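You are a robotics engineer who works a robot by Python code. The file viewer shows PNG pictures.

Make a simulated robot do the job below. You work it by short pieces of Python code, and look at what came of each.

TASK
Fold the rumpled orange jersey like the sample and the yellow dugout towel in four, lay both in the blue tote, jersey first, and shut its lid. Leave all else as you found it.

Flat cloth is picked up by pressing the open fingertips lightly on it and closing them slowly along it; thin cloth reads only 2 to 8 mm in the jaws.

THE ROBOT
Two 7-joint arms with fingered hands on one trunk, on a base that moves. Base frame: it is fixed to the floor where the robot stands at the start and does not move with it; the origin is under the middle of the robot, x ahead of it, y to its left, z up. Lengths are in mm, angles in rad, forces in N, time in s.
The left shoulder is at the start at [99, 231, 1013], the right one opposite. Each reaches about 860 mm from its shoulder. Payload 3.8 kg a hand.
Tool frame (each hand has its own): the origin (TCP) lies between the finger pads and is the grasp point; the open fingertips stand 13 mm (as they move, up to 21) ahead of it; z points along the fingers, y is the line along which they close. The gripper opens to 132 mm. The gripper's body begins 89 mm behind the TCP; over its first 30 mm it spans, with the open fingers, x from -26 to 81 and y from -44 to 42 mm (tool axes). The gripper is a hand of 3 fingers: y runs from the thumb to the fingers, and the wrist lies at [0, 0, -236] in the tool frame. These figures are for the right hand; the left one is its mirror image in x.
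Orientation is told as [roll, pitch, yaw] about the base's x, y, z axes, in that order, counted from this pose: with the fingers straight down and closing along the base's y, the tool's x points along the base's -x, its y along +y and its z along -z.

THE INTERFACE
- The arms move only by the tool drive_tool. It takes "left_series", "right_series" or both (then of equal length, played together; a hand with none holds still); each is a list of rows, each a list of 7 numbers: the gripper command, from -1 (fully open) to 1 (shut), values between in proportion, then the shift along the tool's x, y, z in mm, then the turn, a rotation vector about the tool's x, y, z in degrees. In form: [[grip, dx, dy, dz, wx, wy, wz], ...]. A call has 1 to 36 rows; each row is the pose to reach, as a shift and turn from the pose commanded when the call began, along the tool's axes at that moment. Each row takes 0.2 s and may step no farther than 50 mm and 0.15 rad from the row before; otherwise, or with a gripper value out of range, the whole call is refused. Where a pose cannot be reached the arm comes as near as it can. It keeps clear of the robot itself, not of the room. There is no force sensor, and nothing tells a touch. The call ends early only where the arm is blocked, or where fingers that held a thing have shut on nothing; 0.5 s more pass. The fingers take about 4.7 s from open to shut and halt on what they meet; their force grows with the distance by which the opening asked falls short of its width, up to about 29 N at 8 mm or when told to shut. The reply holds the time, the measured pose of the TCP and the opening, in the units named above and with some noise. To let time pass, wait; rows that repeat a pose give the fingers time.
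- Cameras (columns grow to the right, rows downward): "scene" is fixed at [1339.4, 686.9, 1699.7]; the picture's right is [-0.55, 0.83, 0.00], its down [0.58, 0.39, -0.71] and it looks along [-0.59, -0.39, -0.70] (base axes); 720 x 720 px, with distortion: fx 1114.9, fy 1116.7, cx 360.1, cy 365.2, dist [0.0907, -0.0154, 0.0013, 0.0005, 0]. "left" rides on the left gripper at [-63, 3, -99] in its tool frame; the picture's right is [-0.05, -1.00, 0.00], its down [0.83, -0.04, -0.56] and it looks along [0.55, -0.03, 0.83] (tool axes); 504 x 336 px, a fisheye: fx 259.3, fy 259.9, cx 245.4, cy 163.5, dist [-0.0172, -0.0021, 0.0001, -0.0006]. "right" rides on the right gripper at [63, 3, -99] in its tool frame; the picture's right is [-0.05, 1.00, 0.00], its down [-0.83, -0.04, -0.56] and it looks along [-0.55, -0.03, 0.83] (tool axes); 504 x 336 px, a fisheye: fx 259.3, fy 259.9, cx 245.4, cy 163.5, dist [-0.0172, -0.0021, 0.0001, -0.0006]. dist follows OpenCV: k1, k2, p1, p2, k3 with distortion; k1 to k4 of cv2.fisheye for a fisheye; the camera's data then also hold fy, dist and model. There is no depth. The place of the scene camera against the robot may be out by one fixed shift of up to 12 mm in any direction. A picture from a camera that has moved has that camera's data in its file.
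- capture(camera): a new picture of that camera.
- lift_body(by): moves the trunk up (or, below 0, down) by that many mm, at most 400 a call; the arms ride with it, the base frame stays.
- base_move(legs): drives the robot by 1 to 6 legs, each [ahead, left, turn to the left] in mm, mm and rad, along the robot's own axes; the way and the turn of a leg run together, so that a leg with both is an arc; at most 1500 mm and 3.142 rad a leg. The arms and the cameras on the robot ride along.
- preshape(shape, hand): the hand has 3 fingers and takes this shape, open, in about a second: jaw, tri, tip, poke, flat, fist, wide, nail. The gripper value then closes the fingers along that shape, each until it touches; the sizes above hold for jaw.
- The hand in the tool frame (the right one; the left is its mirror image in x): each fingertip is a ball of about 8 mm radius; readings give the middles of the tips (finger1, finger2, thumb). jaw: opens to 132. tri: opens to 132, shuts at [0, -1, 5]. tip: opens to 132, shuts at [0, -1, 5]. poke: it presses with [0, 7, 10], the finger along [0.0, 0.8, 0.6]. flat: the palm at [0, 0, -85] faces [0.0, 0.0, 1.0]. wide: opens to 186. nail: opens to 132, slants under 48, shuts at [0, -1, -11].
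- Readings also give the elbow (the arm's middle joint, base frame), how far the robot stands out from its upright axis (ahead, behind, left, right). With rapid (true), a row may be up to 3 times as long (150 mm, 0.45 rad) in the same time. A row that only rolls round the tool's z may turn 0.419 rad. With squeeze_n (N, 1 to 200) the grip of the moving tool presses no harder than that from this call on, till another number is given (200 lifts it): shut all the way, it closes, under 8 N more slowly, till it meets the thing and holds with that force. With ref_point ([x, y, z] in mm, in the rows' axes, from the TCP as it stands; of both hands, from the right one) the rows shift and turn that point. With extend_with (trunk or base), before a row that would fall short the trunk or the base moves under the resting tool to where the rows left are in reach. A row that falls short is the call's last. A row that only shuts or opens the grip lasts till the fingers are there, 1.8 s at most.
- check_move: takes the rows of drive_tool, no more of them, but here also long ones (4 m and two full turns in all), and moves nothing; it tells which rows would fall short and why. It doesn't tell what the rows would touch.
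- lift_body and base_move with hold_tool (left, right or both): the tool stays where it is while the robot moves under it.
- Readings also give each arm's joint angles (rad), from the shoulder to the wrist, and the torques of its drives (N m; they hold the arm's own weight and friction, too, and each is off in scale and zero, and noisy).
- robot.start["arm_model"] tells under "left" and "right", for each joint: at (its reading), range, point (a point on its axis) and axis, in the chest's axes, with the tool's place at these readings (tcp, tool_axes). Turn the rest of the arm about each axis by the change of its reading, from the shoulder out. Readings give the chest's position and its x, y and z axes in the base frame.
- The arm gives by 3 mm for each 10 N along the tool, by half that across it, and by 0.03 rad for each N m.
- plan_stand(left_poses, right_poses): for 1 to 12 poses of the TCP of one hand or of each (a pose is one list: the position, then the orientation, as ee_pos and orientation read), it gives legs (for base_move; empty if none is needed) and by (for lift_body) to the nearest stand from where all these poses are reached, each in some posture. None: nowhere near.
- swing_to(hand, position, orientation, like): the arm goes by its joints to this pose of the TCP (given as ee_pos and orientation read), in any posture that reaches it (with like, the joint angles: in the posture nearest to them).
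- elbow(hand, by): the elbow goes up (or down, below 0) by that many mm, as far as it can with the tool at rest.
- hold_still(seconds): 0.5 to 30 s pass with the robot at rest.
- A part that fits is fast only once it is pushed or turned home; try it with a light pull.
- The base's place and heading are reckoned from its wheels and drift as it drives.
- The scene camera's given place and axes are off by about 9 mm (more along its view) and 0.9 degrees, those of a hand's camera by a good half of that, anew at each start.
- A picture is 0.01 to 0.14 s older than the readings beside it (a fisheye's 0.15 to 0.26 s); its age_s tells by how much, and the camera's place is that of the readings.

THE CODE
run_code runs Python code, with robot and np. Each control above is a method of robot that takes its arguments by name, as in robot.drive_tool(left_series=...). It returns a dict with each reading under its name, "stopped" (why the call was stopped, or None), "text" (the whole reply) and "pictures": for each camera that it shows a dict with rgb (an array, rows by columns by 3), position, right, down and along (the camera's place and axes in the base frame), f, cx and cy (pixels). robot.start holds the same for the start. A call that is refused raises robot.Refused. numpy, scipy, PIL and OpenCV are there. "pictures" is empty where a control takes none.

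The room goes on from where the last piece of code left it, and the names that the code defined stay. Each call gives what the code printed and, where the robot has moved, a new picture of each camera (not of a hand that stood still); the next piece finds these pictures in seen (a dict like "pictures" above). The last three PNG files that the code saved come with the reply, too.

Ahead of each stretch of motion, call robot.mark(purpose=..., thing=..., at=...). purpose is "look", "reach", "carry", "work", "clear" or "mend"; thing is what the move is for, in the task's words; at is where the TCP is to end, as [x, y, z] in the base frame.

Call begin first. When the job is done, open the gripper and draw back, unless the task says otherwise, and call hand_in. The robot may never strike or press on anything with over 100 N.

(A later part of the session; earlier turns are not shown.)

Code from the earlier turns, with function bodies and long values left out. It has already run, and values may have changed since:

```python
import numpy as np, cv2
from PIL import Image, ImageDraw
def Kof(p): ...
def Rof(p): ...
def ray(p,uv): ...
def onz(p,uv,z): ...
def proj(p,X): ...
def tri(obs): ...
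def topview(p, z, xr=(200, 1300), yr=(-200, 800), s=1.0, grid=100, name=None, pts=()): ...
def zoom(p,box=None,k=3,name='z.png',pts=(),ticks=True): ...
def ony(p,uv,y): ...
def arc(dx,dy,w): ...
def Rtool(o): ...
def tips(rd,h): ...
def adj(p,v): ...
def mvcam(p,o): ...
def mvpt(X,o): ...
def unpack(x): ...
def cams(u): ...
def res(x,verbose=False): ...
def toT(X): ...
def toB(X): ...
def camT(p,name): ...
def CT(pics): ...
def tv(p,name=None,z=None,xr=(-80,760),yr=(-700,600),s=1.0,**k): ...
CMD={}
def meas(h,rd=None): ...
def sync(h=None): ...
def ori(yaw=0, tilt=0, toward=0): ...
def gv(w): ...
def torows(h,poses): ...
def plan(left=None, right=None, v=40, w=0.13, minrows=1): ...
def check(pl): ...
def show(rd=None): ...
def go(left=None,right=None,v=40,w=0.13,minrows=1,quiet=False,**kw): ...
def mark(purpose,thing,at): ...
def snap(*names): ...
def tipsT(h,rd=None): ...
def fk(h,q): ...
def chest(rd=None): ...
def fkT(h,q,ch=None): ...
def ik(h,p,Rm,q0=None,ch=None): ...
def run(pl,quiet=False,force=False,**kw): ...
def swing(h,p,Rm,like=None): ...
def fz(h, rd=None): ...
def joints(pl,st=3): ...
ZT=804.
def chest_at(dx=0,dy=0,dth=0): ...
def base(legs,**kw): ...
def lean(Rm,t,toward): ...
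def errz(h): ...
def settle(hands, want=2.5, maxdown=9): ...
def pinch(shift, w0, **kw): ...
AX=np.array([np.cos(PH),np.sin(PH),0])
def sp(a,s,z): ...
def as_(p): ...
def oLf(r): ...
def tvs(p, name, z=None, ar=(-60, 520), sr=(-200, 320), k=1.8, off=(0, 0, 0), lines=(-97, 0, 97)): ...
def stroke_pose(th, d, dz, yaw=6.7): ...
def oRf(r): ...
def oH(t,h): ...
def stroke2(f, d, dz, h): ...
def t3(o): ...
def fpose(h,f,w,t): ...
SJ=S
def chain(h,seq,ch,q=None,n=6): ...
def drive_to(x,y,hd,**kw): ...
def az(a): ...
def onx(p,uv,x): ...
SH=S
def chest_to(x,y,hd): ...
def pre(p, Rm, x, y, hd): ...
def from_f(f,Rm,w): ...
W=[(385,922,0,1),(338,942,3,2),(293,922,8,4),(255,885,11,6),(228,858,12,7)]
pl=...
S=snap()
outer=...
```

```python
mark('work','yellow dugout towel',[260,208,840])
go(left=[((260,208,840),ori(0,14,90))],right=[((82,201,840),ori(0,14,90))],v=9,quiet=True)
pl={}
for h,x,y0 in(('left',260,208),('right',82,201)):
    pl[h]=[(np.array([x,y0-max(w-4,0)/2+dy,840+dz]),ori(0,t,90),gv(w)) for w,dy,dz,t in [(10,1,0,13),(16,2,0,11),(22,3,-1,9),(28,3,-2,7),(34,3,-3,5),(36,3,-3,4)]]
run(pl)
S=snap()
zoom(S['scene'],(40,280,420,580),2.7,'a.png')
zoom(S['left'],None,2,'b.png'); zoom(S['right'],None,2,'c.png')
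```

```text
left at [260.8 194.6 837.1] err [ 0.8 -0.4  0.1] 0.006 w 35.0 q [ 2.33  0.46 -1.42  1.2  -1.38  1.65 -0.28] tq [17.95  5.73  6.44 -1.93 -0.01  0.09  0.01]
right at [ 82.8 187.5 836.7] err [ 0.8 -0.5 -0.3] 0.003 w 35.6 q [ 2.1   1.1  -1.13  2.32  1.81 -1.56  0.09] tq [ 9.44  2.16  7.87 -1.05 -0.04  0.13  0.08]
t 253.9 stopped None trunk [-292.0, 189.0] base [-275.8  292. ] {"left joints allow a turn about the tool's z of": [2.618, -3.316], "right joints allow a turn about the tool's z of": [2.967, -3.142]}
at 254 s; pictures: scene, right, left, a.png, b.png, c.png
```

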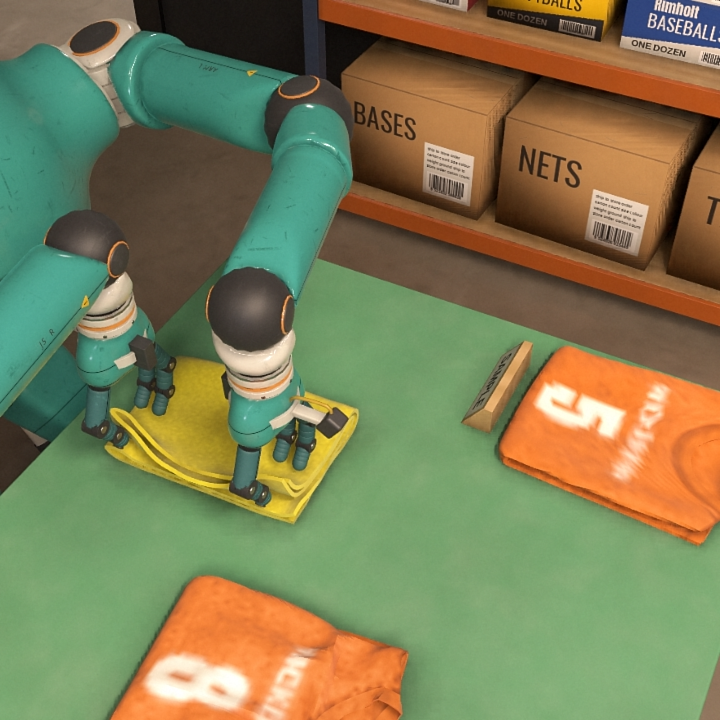

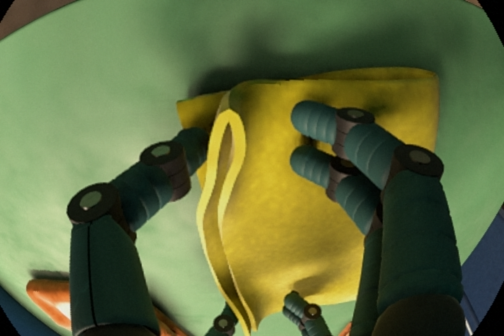

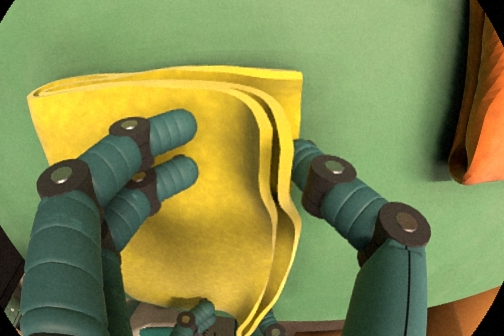

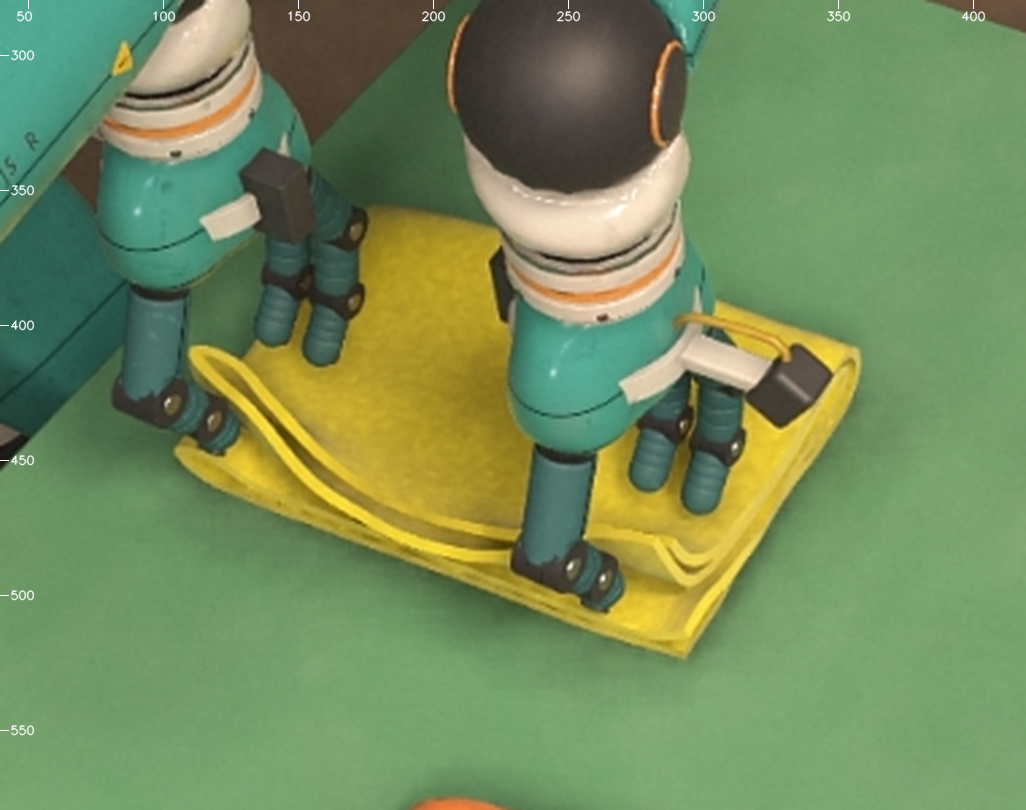

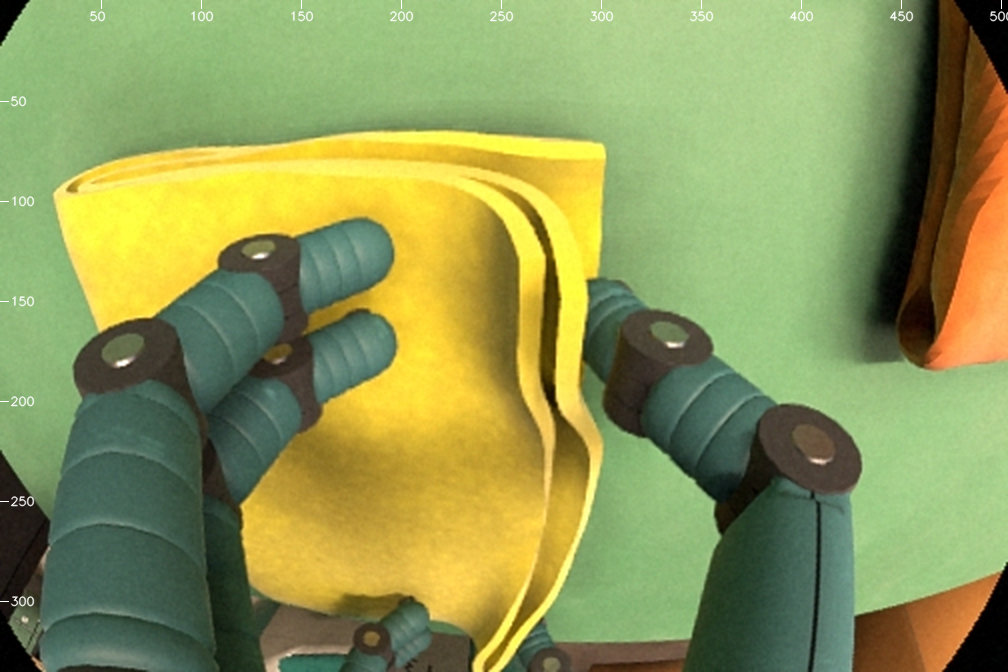

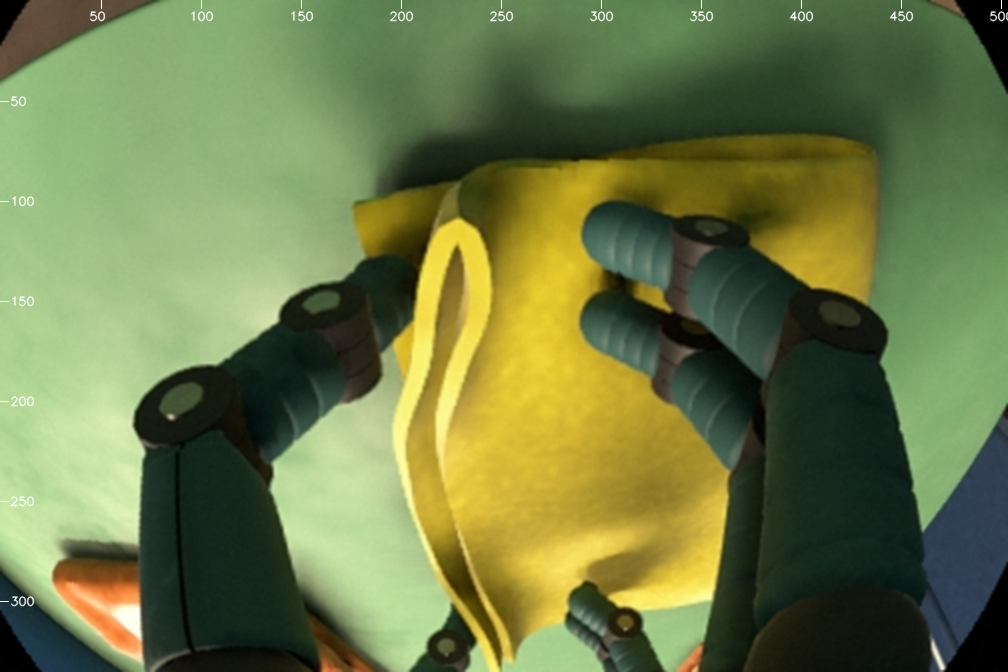

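```python
mark('work','yellow dugout towel',[260,150,838])
go(left=[((260,170,837),ori(0,0,90)),((260,150,838),ori(0,3,270))],right=[((82,163,837),ori(0,0,90)),((82,143,838),ori(0,3,270))],v=9,quiet=True)
S=snap()
zoom(S['scene'],(40,300,420,600),2.7,'a.png')
zoom(S['left'],None,2,'b.png'); zoom(S['right'],None,2,'c.png'); show()
```

```text
left at [260.6 150.  838. ] err [ 0.6 -0.  -0. ] 0.007 w 35.0 q [ 2.32  0.4  -1.38  1.12 -1.38  1.56 -0.29] tq [17.7   5.07  6.95 -1.72  0.04 -0.11 -0.02]
right at [ 82.3 142.7 837.7] err [ 0.3 -0.3 -0.3] 0.005 w 35.6 q [ 2.1   1.17 -1.15  2.34  1.83 -1.67  0.04] tq [ 8.65  1.86  7.69 -1.24  0.03 -0.03  0.1 ]
t 255.8 stopped None trunk [-292.0, 189.0] base [-275.8  292.1] {"left joints allow a turn about the tool's z of": [2.618, -3.316], "right joints allow a turn about the tool's z of": [2.967, -2.967]}
at 256 s; pictures: scene, right, left, a.png, b.png, c.png
```

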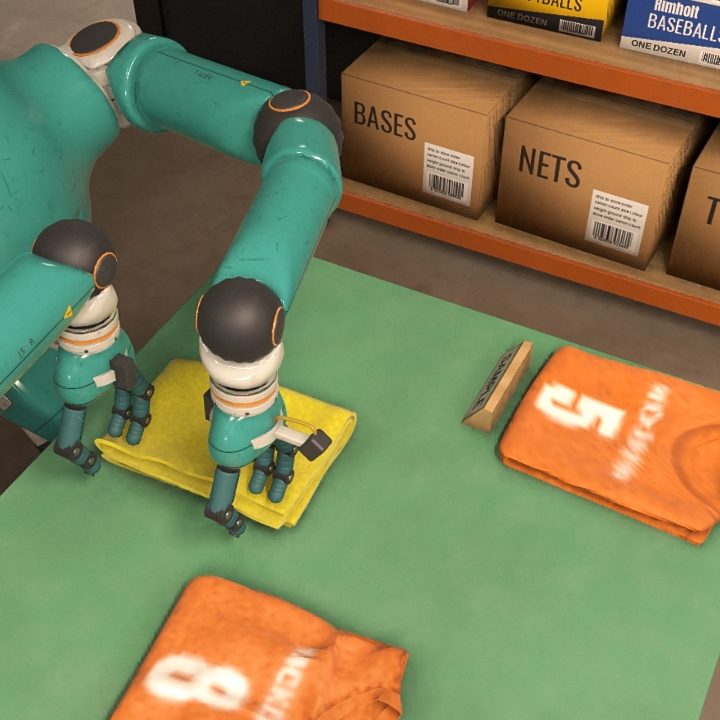

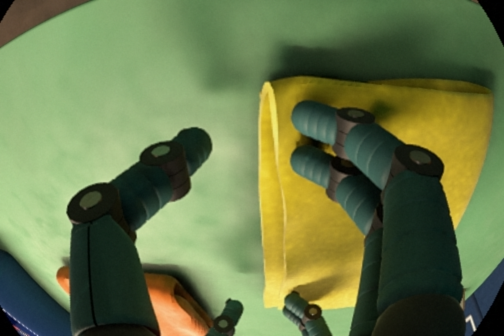

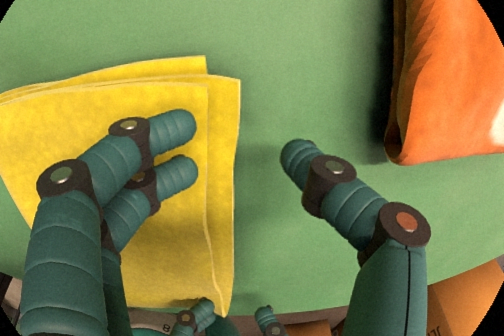

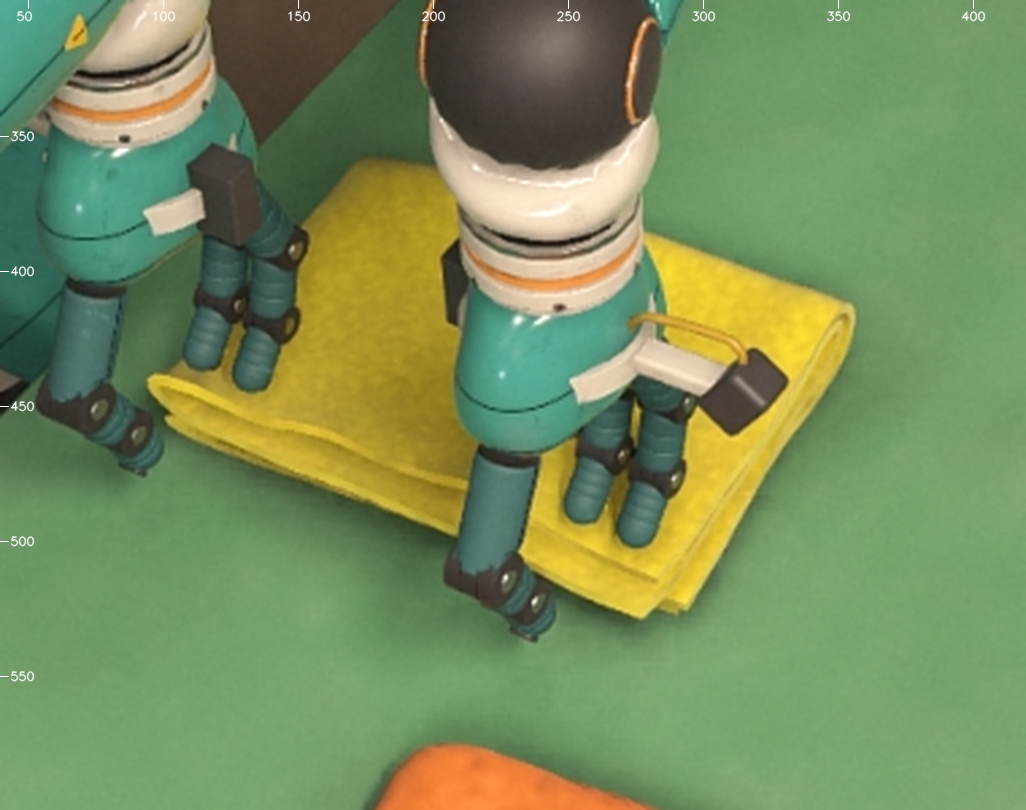

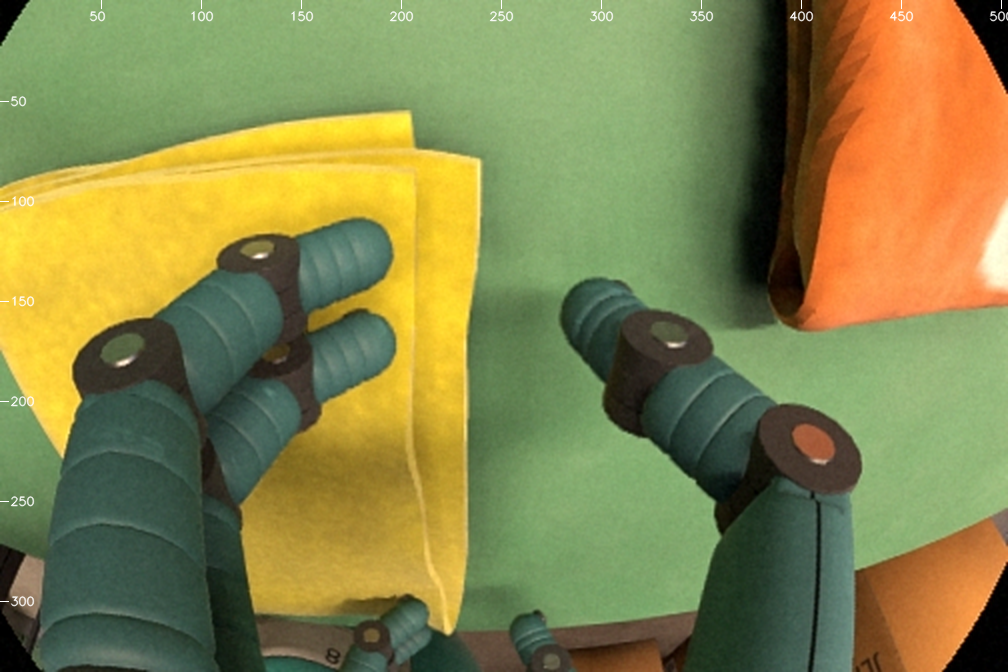

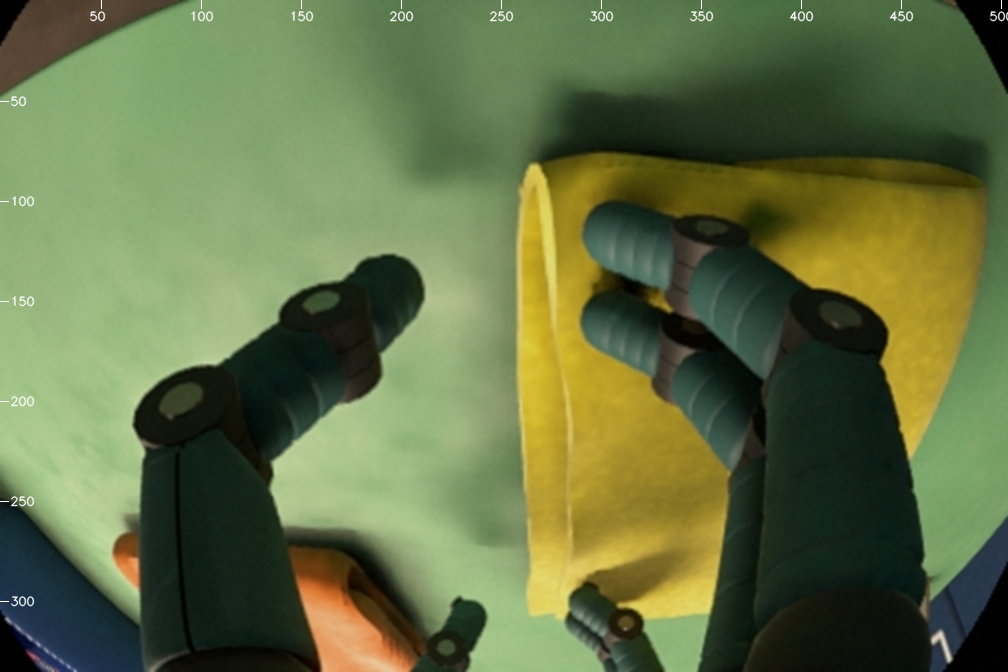

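```python
ST3=(-290,-25,0.0)
tL,tR=sp(235,70,925),sp(235,-58,925)
pL,RL=pre(tL,oH(8,'left'),*ST3); pR,RR=pre(tR,oH(8,'right'),*ST3); print(tL,tR,pL,pR)
mark('clear','yellow dugout towel',pL)
pl=plan(left=[((260,152,875),ori(4,3,270),gv(52)),((262,250,915),lean(ori(48),5,0)),(pL,RL)],
        right=[((82,144,875),ori(4,3,270),gv(52)),((165,175,915),lean(ori(48),5,0)),(pR,RR)],v=[25,40,40],w=0.14)
print(len(pl['left']),check(pl)); joints(pl,4)
for i in range(len(pl['left'])): print(round(np.linalg.norm(pl['left'][i][0]-pl['right'][i][0])),end=' ')
```

```text
[242.2  30.9 925. ] [257.2 -96.2 925. ] [258.6 320.8 925. ] [267.  193.1 925. ]
13 every row is in reach
left fingertips at the last pose, as now bent (base frame): [[618.0, 180.0, 914.0], [641.0, 183.0, 918.0], [620.0, 233.0, 925.0]]
right fingertips at the last pose, as now bent (base frame): [[766.0, 206.0, 914.0], [742.0, 201.0, 918.0], [745.0, 255.0, 924.0]]
left [260.8 186.  899.6] [2.41, 0.53, -1.37, 1.24, -1.33, 1.62, 0.14] 0.0
left [261.9 262.7 917.4] [2.44, 0.77, -1.39, 1.49, -1.31, 1.61, 0.7] 0.0
left [259.6 311.1 924.6] [2.43, 0.99, -1.4, 1.69, -1.29, 1.51, 1.22] 0.0
left [258.6 320.8 925. ] [2.43, 1.04, -1.4, 1.74, -1.3, 1.49, 1.36] 0.0
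right [107.1 155.4 899.6] [2.19, 1.13, -1.05, 2.21, 1.91, -1.78, -0.4] 0.0
right [179.7 178.5 917.4] [2.18, 1.03, -1.02, 1.97, 1.78, -1.8, -1.12] 0.0
right [248.7 191.  924.6] [2.14, 0.98, -0.99, 1.73, 1.69, -1.75, -1.86] 0.0
right [267.  193.1 925. ] [2.14, 0.96, -0.99, 1.66, 1.68, -1.73, -2.06] 0.0
178 177 169 157 143 131 123 118 114 114 116 121 128
at 256 s; pictures: scene
```

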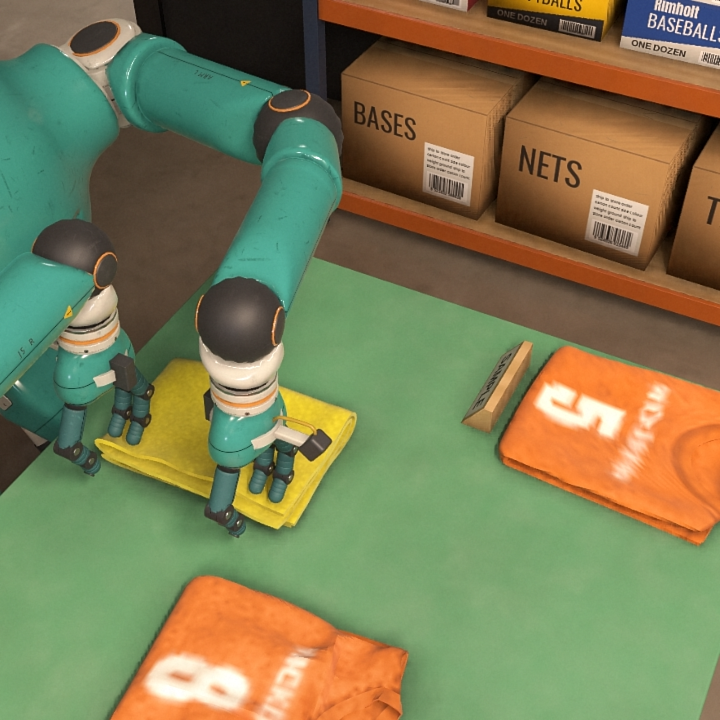

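```python
ST3=(-255,-35,0.0)
tL,tR=sp(238,72,915),sp(238,-56,915)
pL,RL=pre(tL,oH(8,'left'),*ST3); pR,RR=pre(tR,oH(8,'right'),*ST3); print(pL,pR)
mark('clear','yellow dugout towel',pL)
pl=plan(left=[((262,153,875),ori(4,3,270),gv(56)),((262,275,912),ori(48,7,220)),(pL,RL)],
        right=[((82,143,875),ori(4,3,270),gv(56)),((140,168,912),ori(48,7,40)),(pR,RR)],v=[25,40,40],w=0.14)
print([round(np.linalg.norm(a[0]-b[0])) for a,b in zip(pl['left'],pl['right'])])
run(pl,quiet=True)
STW=snap()
mark('reach','orange jersey',tL)
drive_to(*ST3)
S=snap(); SC=S
tv(STW['scene'],'a.png',z=ZT+14,xr=(0,360),yr=(90,400),s=2.4,grid=50)
Image.fromarray(np.hstack([tvs(S[n],None,z=ZT+14,ar=(170,520),sr=(-160,160),k=1.6) for n in('left','right')])).save('b.png')
Image.fromarray(np.vstack([zoom(S['left'],None,1.8,None),zoom(S['right'],None,1.8,None)])).save('c.png')
```

```text
[227.  334.8 915. ] [235.4 207.1 915. ]
[180, 180, 176, 170, 167, 165, 163, 158, 151, 144, 137, 131, 128]
left at [244.   42.5 915.2] err [0. 0. 0.] 0.0 w 55.1 q [ 2.43  1.11 -1.41  1.89 -1.29  1.46  1.43] tq [13.8   3.26  7.13 -2.66 -0.03 -0.21 -0.02]
right at [259.8 -84.6 914.1] err [0. 0. 0.] 0.0 w 55.1 q [ 2.11  0.96 -0.97  1.78  1.68 -1.72 -1.94] tq [11.53  2.72  9.32 -0.79 -0.07  0.2   0.08]
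t 262.3 stopped None trunk [-292.0, 190.0] base [-256.1  -31.4] {}
heading T 0.009
at 262 s; pictures: scene, right, left, a.png, b.png, c.png
```

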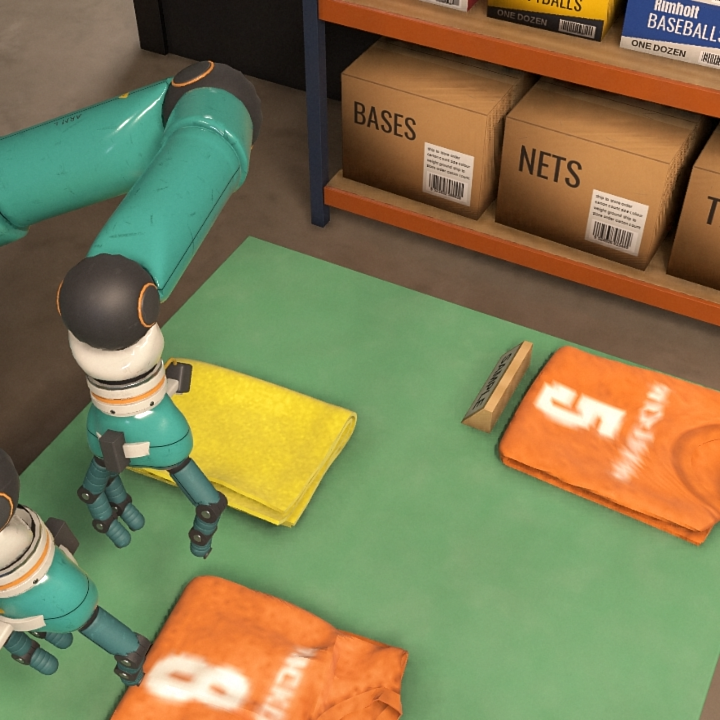

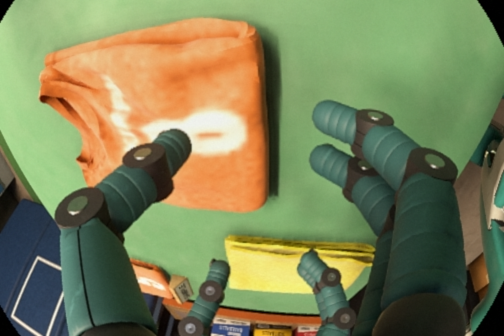

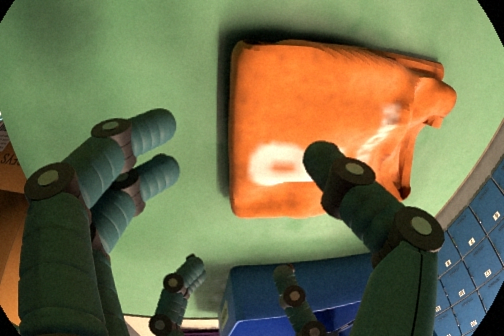

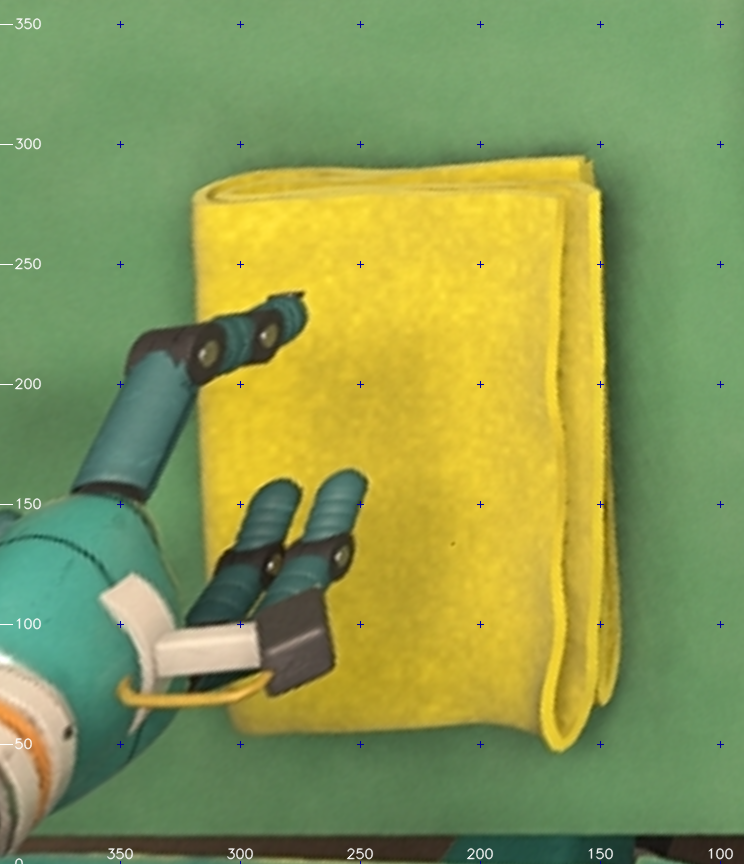

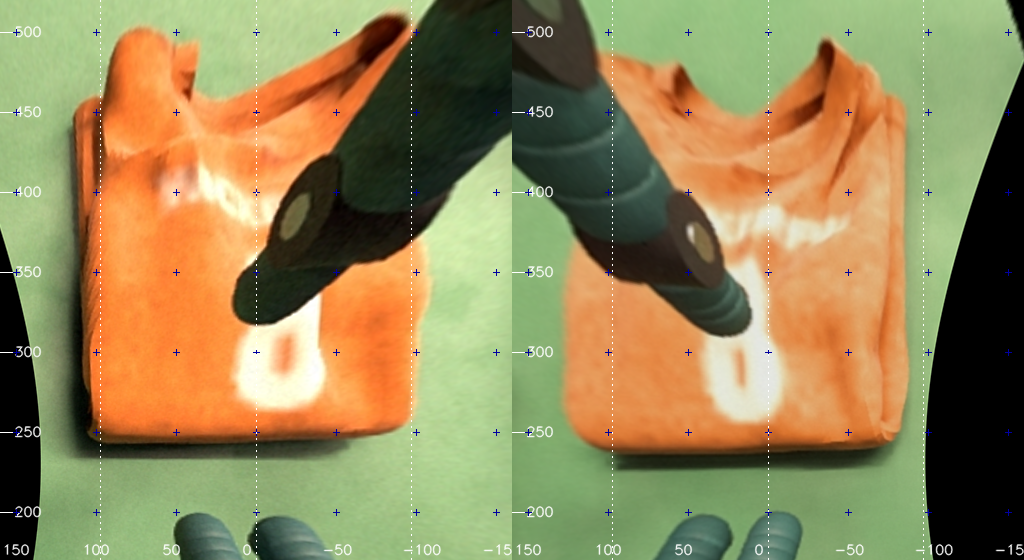

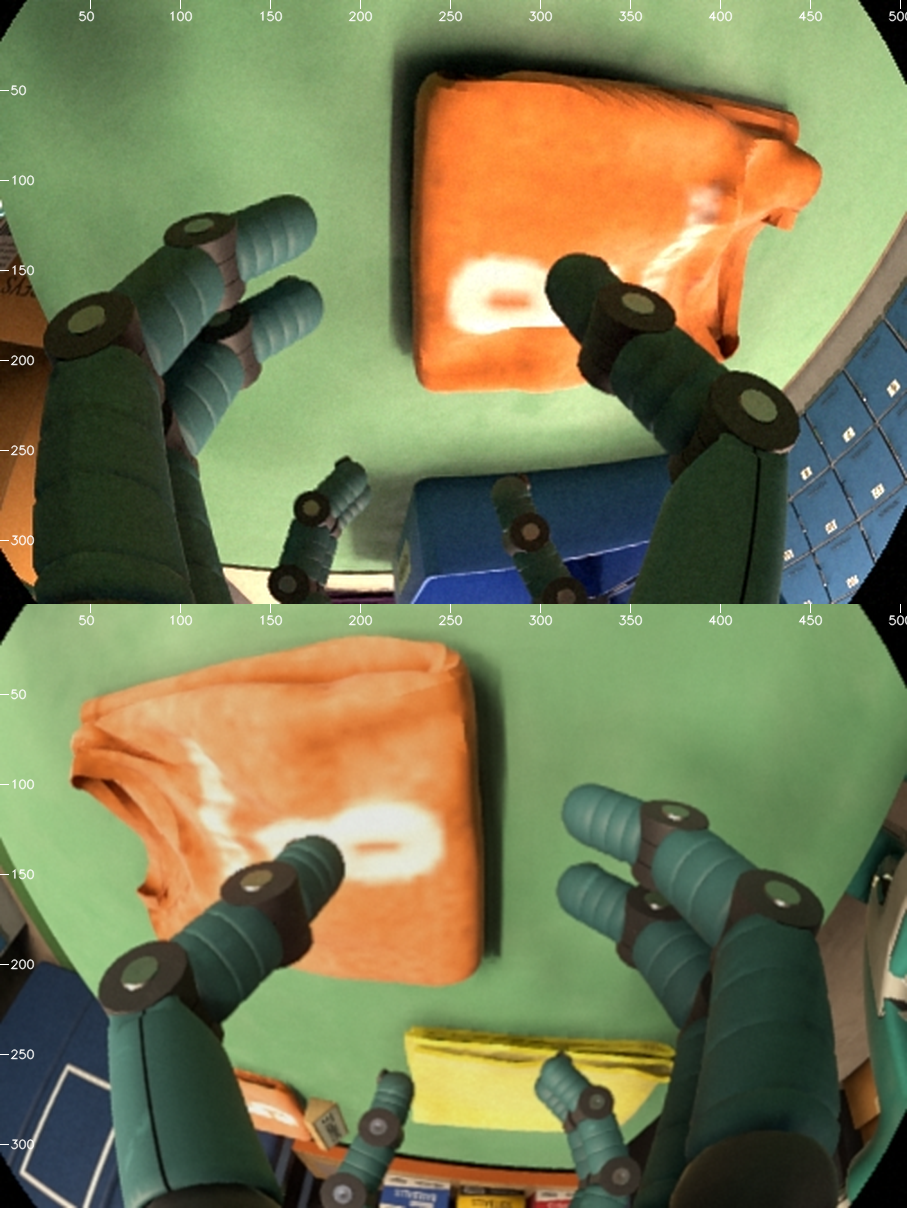

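```python
zoom(SH['right'],(140,190,340,336),5,'a.png')
zoom(SJ['left'],(160,235,380,336),5,'b.png')
zoom(SC['left'],(200,240,420,336),5,'c.png')
for k,v in dict(SH=SH['right'],SJ=SJ['left'],SC=SC['left']).items(): print(k,v['position'])
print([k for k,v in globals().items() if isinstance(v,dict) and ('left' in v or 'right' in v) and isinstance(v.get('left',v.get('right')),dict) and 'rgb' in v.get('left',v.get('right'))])
```

```text
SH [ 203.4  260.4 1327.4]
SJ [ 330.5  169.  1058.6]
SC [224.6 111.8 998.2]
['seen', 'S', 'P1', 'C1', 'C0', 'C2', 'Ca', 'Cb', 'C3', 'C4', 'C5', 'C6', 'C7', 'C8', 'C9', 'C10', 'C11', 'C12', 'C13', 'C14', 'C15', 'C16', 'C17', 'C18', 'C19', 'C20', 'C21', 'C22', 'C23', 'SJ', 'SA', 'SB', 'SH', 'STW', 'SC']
at 262 s; pictures: a.png, b.png, c.png
```

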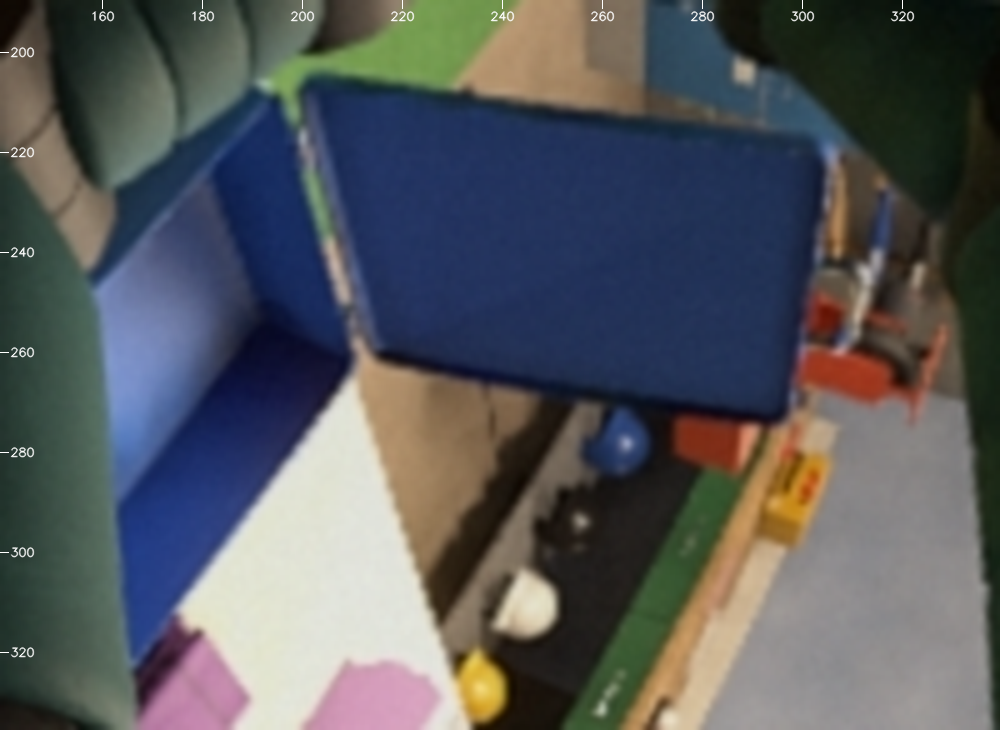

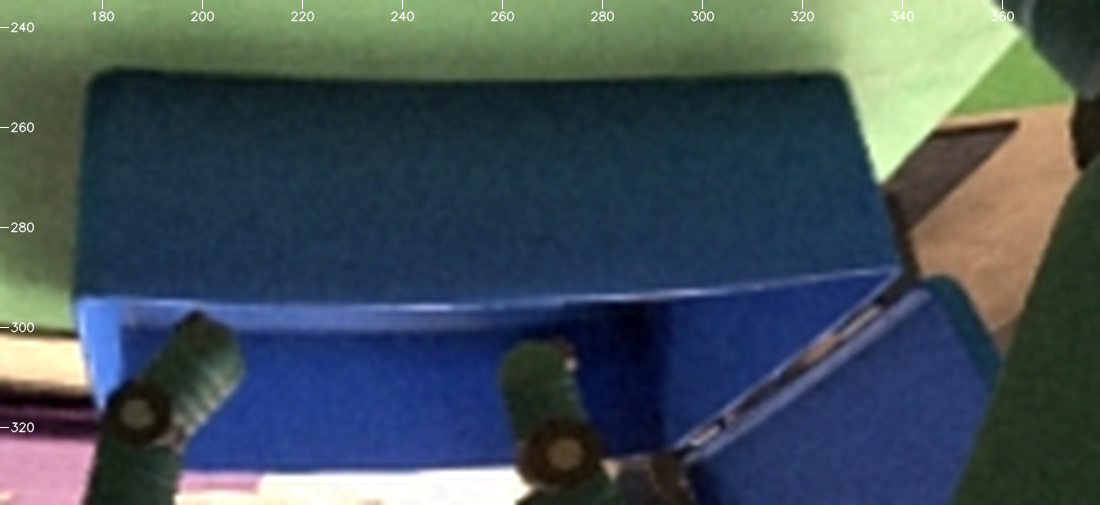

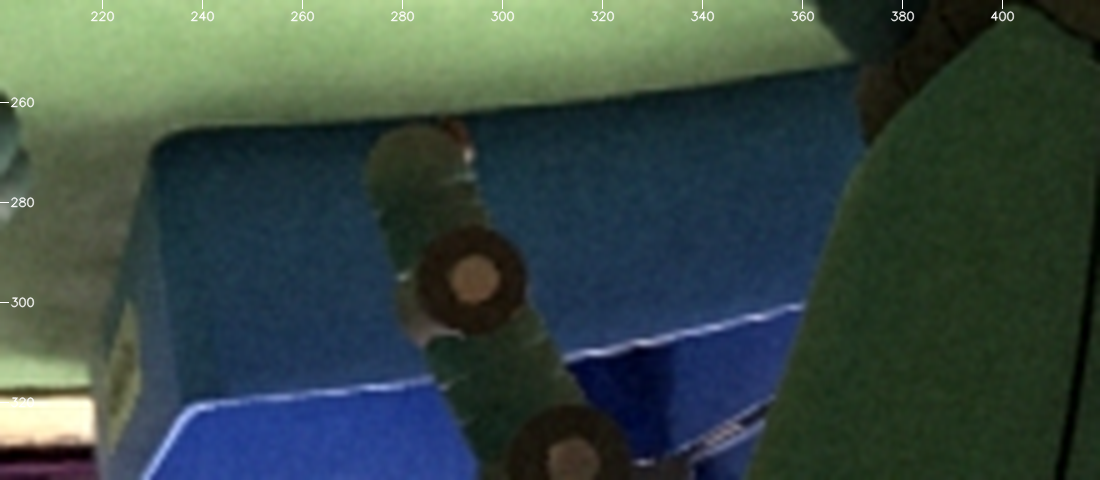

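```python
def ony(p,uv,y):
    d=ray(p,uv)[0]; o=np.array(p['position']); return o+d*(y-o[1])/d[1]
a=onz(SJ['left'],(177.5,249),ZT); b_=onz(SJ['left'],(328,249),ZT); print('bottom left wall',a,b_,onz(SC['left'],(231,266),ZT),onz(SC['left'],(370,253),ZT))
print('rim near-left',ony(SJ['left'],(175.5,294),a[1]),ony(SC['left'],(237,321),a[1]),tri([(SJ['left'],(175.5,294)),(SC['left'],(237,321))]))
print('rim far-left',ony(SJ['left'],(339,288.5),b_[1]),tri([(SJ['left'],(339,288.5)),(SH['right'],(193,207))]))
for z in (900,915,930):
    print(z,'far-left',onz(SH['right'],(194,207),z),'far-right',onz(SH['right'],(211,262),z),onz(SJ['left'],(293,326),z),'right wall',onz(SH['right'],(168,320),z),onz(SJ['left'],(200,328),z))
for n,u in dict(lidBL=(201,206),lidTL=(306,218),lidBR=(214,261),lidTR=(298,274)).items(): print(n,[ony(SH['right'],u,y).round(0).tolist() for y in ((-285,-300) if n[-1]=='L' else (-580,-610))])
# pictures that show the tote
import itertools
L_=[]
for k in ['P1','C0','C1','C2','Ca','Cb']+['C%d'%i for i in range(3,24)]:
    for h in('left','right'):
        c=globals()[k].get(h)
        if c is None or 'model' not in c: continue
        u=proj(c,[[450,-440,900],[640,-440,1150]])
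        if all((0<u[:,0])&(u[:,0]<504)&(0<u[:,1])&(u[:,1]<336)): L_.append((k,h,np.round(c['position']).tolist()))
print(L_)
```

```text
bottom left wall [ 294.  -298.2  804. ] [ 618.9 -289.3  804. ] [ 299.5 -294.9  804. ] [ 597.6 -294.   804. ]
rim near-left [ 296.1 -298.2  901.2] [ 299.4 -298.2  903.4] (array([ 297. , -284.4,  906.3]), [0.4, 0.4])
rim far-left [ 619.8 -289.3  902.3] (array([ 584.2, -231. ,  922.3]), [1.0, 1.0])
900 far-left [ 610.3 -261.3  900. ] far-right [ 620.2 -564.   900. ] [ 641.7 -643.4  900. ] right wall [ 335.9 -576.5  900. ] [ 348.2 -620.   900. ]
915 far-left [ 596. -243.  915.] far-right [ 605.5 -535.1  915. ] [ 612.2 -566.6  915. ] right wall [ 331.2 -547.1  915. ] [ 346.6 -545.4  915. ]
930 far-left [ 581.8 -224.7  930. ] far-right [ 590.9 -506.1  930. ] [ 582.8 -489.8  930. ] right wall [ 326.6 -517.7  930. ] [ 344.9 -470.8  930. ]
lidBL [[643.0, -285.0, 898.0], [655.0, -300.0, 887.0]]
lidTL [[727.0, -285.0, 1212.0], [741.0, -300.0, 1209.0]]
lidBR [[638.0, -580.0, 900.0], [654.0, -610.0, 884.0]]
lidTR [[719.0, -580.0, 1217.0], [737.0, -610.0, 1213.0]]
[('C10', 'left', [319.0, 206.0, 1356.0])]
at 262 s; pictures: none, as the robot has not moved
```

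```python
RL,RR=oH(17,'left'),oH(17,'right')
pL=from_f(sp(232,72,812),RL,36); pR=from_f(sp(228,-52,812),RR,36); print(pL,pR,as_(pL),as_(pR))
mark('reach','orange jersey',pL)
go(left=[(pL+[-2,0,35],RL,gv(36)),(pL,)],right=[(pR+[-2,0,35],RR,gv(36)),(pR,)],v=[20,11],quiet=True)
settle(['left','right'],2.3,6); show()
S=snap()
zoom(S['scene'],(40,480,420,720),2.7,'a.png')
zoom(S['left'],None,2,'b.png'); zoom(S['right'],None,2,'c.png')
```

```text
[262.1  36.  824.6] [272.8 -89.1 824.6] (255.3, 72.7) (251.3, -52.7)
give {'left': 0.2, 'right': 1.0} z {'left': np.float64(824.6), 'right': np.float64(824.6)}
give {'left': 2.2, 'right': 1.4} z {'left': np.float64(821.5), 'right': np.float64(823.3)}
left at [261.1  35.4 823.7] err [-1.  -0.6  2.2] 0.004 w 36.3 q [ 2.3   1.07 -1.52  2.04 -1.66  1.27  1.6 ] tq [12.41  2.66  5.8  -2.07 -0.23 -0.07 -0.02]
right at [271.9 -89.6 824.7] err [-0.9 -0.6  1.4] 0.003 w 36.3 q [ 1.92  1.01 -1.04  1.99  1.38 -1.53 -1.87] tq [ 9.8   3.12  8.15 -0.08 -0.12  0.26  0.07]
t 265.0 stopped None trunk [-292.0, 190.0] base [-256.2  -31.6] {"left joints allow a turn about the tool's z of": [4.538, -1.396], "right joints allow a turn about the tool's z of": [5.061, -1.047]}
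at 266 s; pictures: scene, right, left, a.png, b.png, c.png
```

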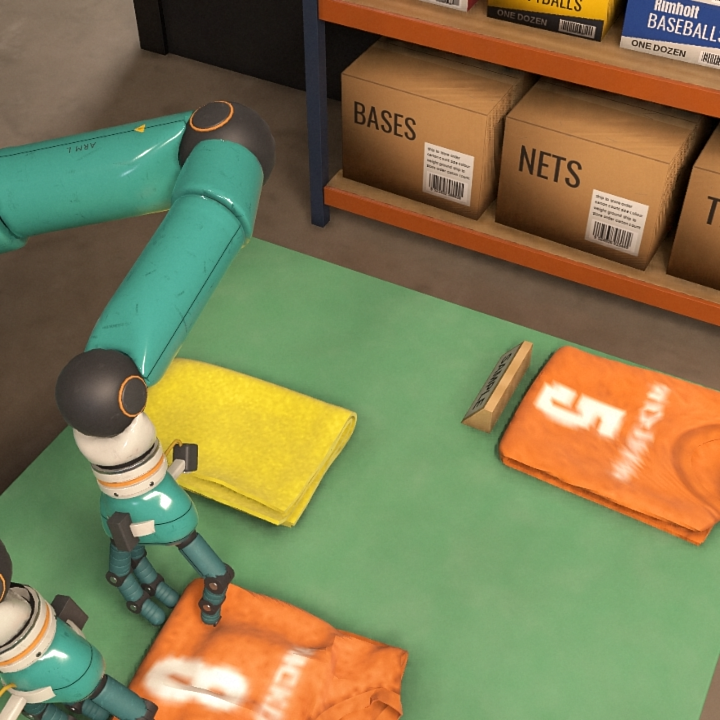

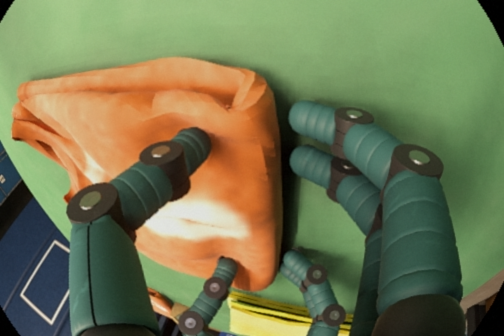

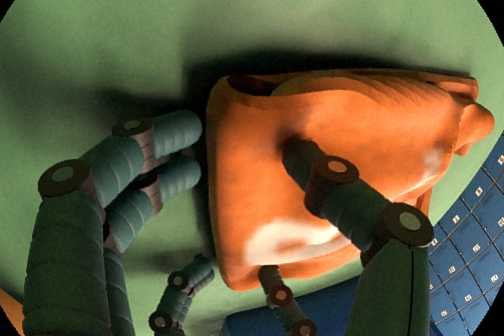

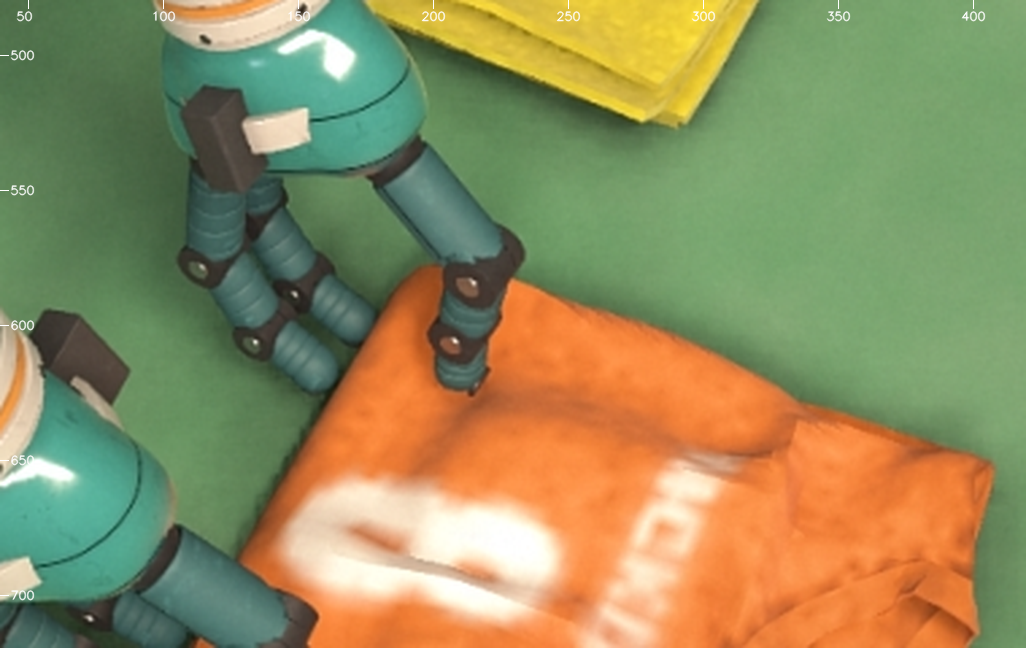

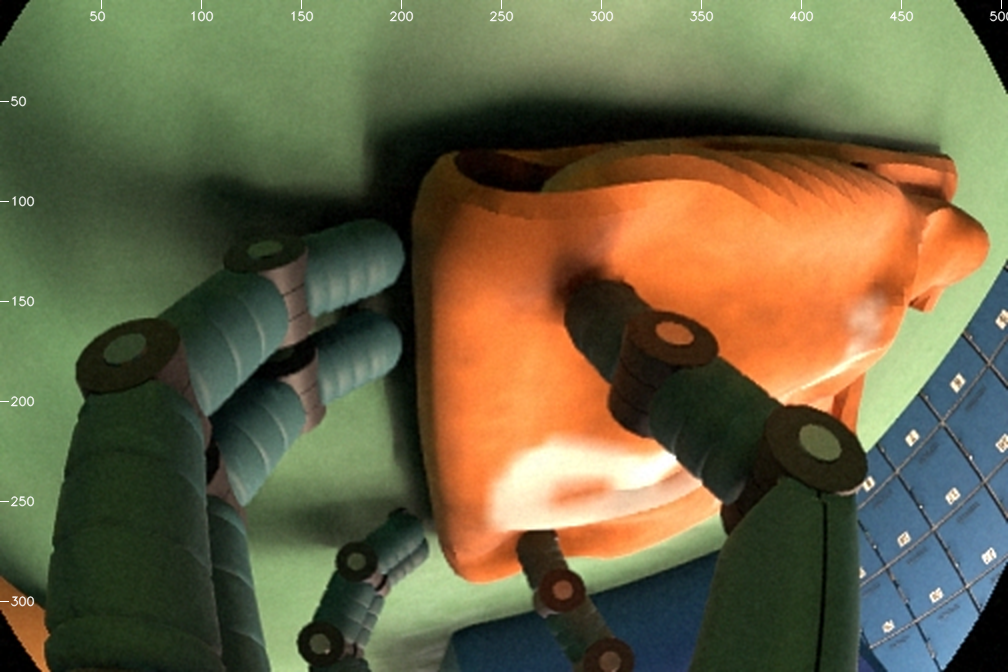

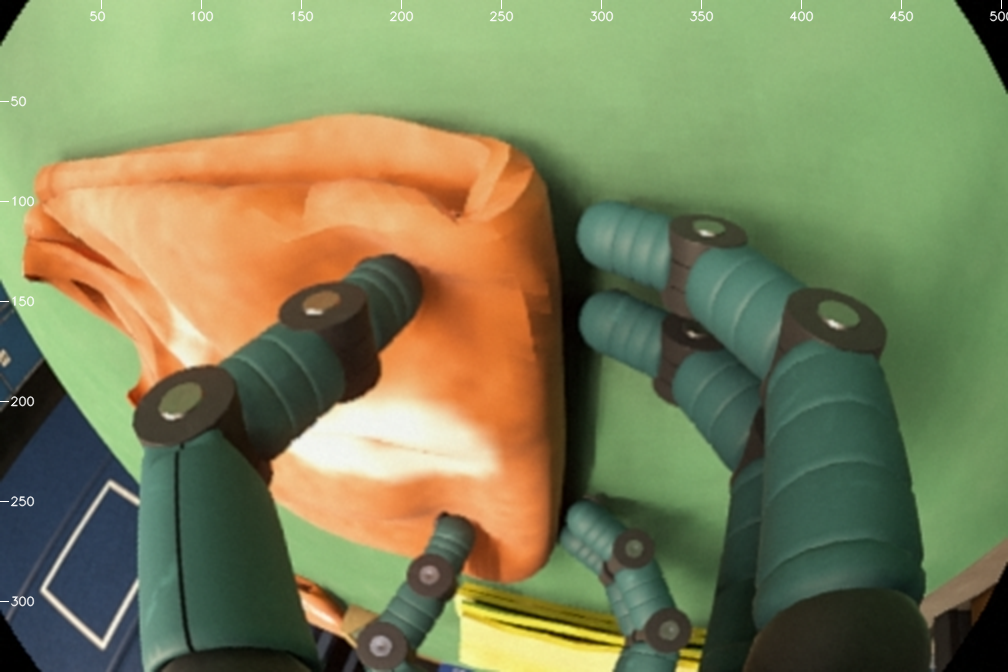

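```python
pinch({'left':AX*16,'right':AX*16},36)
mark('carry','orange jersey',sp(290,72,890))
aL,aR=as_(CMD['left'][0]),as_(CMD['right'][0])
go(left=[(sp(aL[0]+3,aL[1],850),oH(18,'left')),(sp(aL[0]+20,aL[1],895),oH(20,'left'))],right=[(sp(aR[0]+3,aR[1],850),oH(18,'right')),(sp(aR[0]+20,aR[1],895),oH(20,'right'))],v=[12,20])
S=snap()
zoom(S['scene'],(40,420,420,720),2.7,'a.png')
zoom(S['left'],None,2,'b.png'); zoom(S['right'],None,2,'c.png')
```

```text
left at [277.3  37.6 822.1] err [-0.7 -0.3  0.6] 0.005 w 0.0 q [ 2.29  1.07 -1.52  1.99 -1.65  1.26  1.55] tq [13.38  3.32  6.35 -1.83 -0.08  0.01  0.01]
right at [288.3 -88.2 824.3] err [-0.3 -1.   1. ] 0.005 w 0.0 q [ 1.92  0.99 -1.04  1.93  1.37 -1.52 -1.92] tq [10.45  3.76  8.24  0.16  0.06 -0.04  0.07]
t 269.0 stopped None trunk [-292.0, 190.0] base [-256.2  -31.6] {"left joints allow a turn about the tool's z of": [4.538, -1.396], "right joints allow a turn about the tool's z of": [5.061, -1.047]}
left [[-12.0, 7.2, 5.9], [11.2, 6.8, 5.0], [0.0, -11.8, 5.4]]
right [[11.6, 9.0, 4.4], [-12.0, 6.8, 6.1], [0.3, -11.7, 4.8]]
left at [298.  40. 895.] err [ 0.2 -0.1 -0. ] 0.006 w 0.0 q [ 2.41  1.08 -1.48  1.89 -1.55  1.35  1.45] tq [14.62  3.66  7.49 -2.62 -0.27 -0.08 -0.01]
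right at [308.6 -85.2 895.3] err [ 0.1 -0.4  0.3] 0.003 w 0.0 q [ 2.06  0.98 -1.    1.83  1.45 -1.59 -1.98] tq [11.81  3.14  9.56 -0.75 -0.25  0.25  0.12]
t 270.9 stopped None trunk [-292.0, 190.0] base [-256.2  -31.6] {"left joints allow a turn about the tool's z of": [4.363, -1.571], "right joints allow a turn about the tool's z of": [5.061, -1.047]}
at 271 s; pictures: scene, right, left, a.png, b.png, c.png
```

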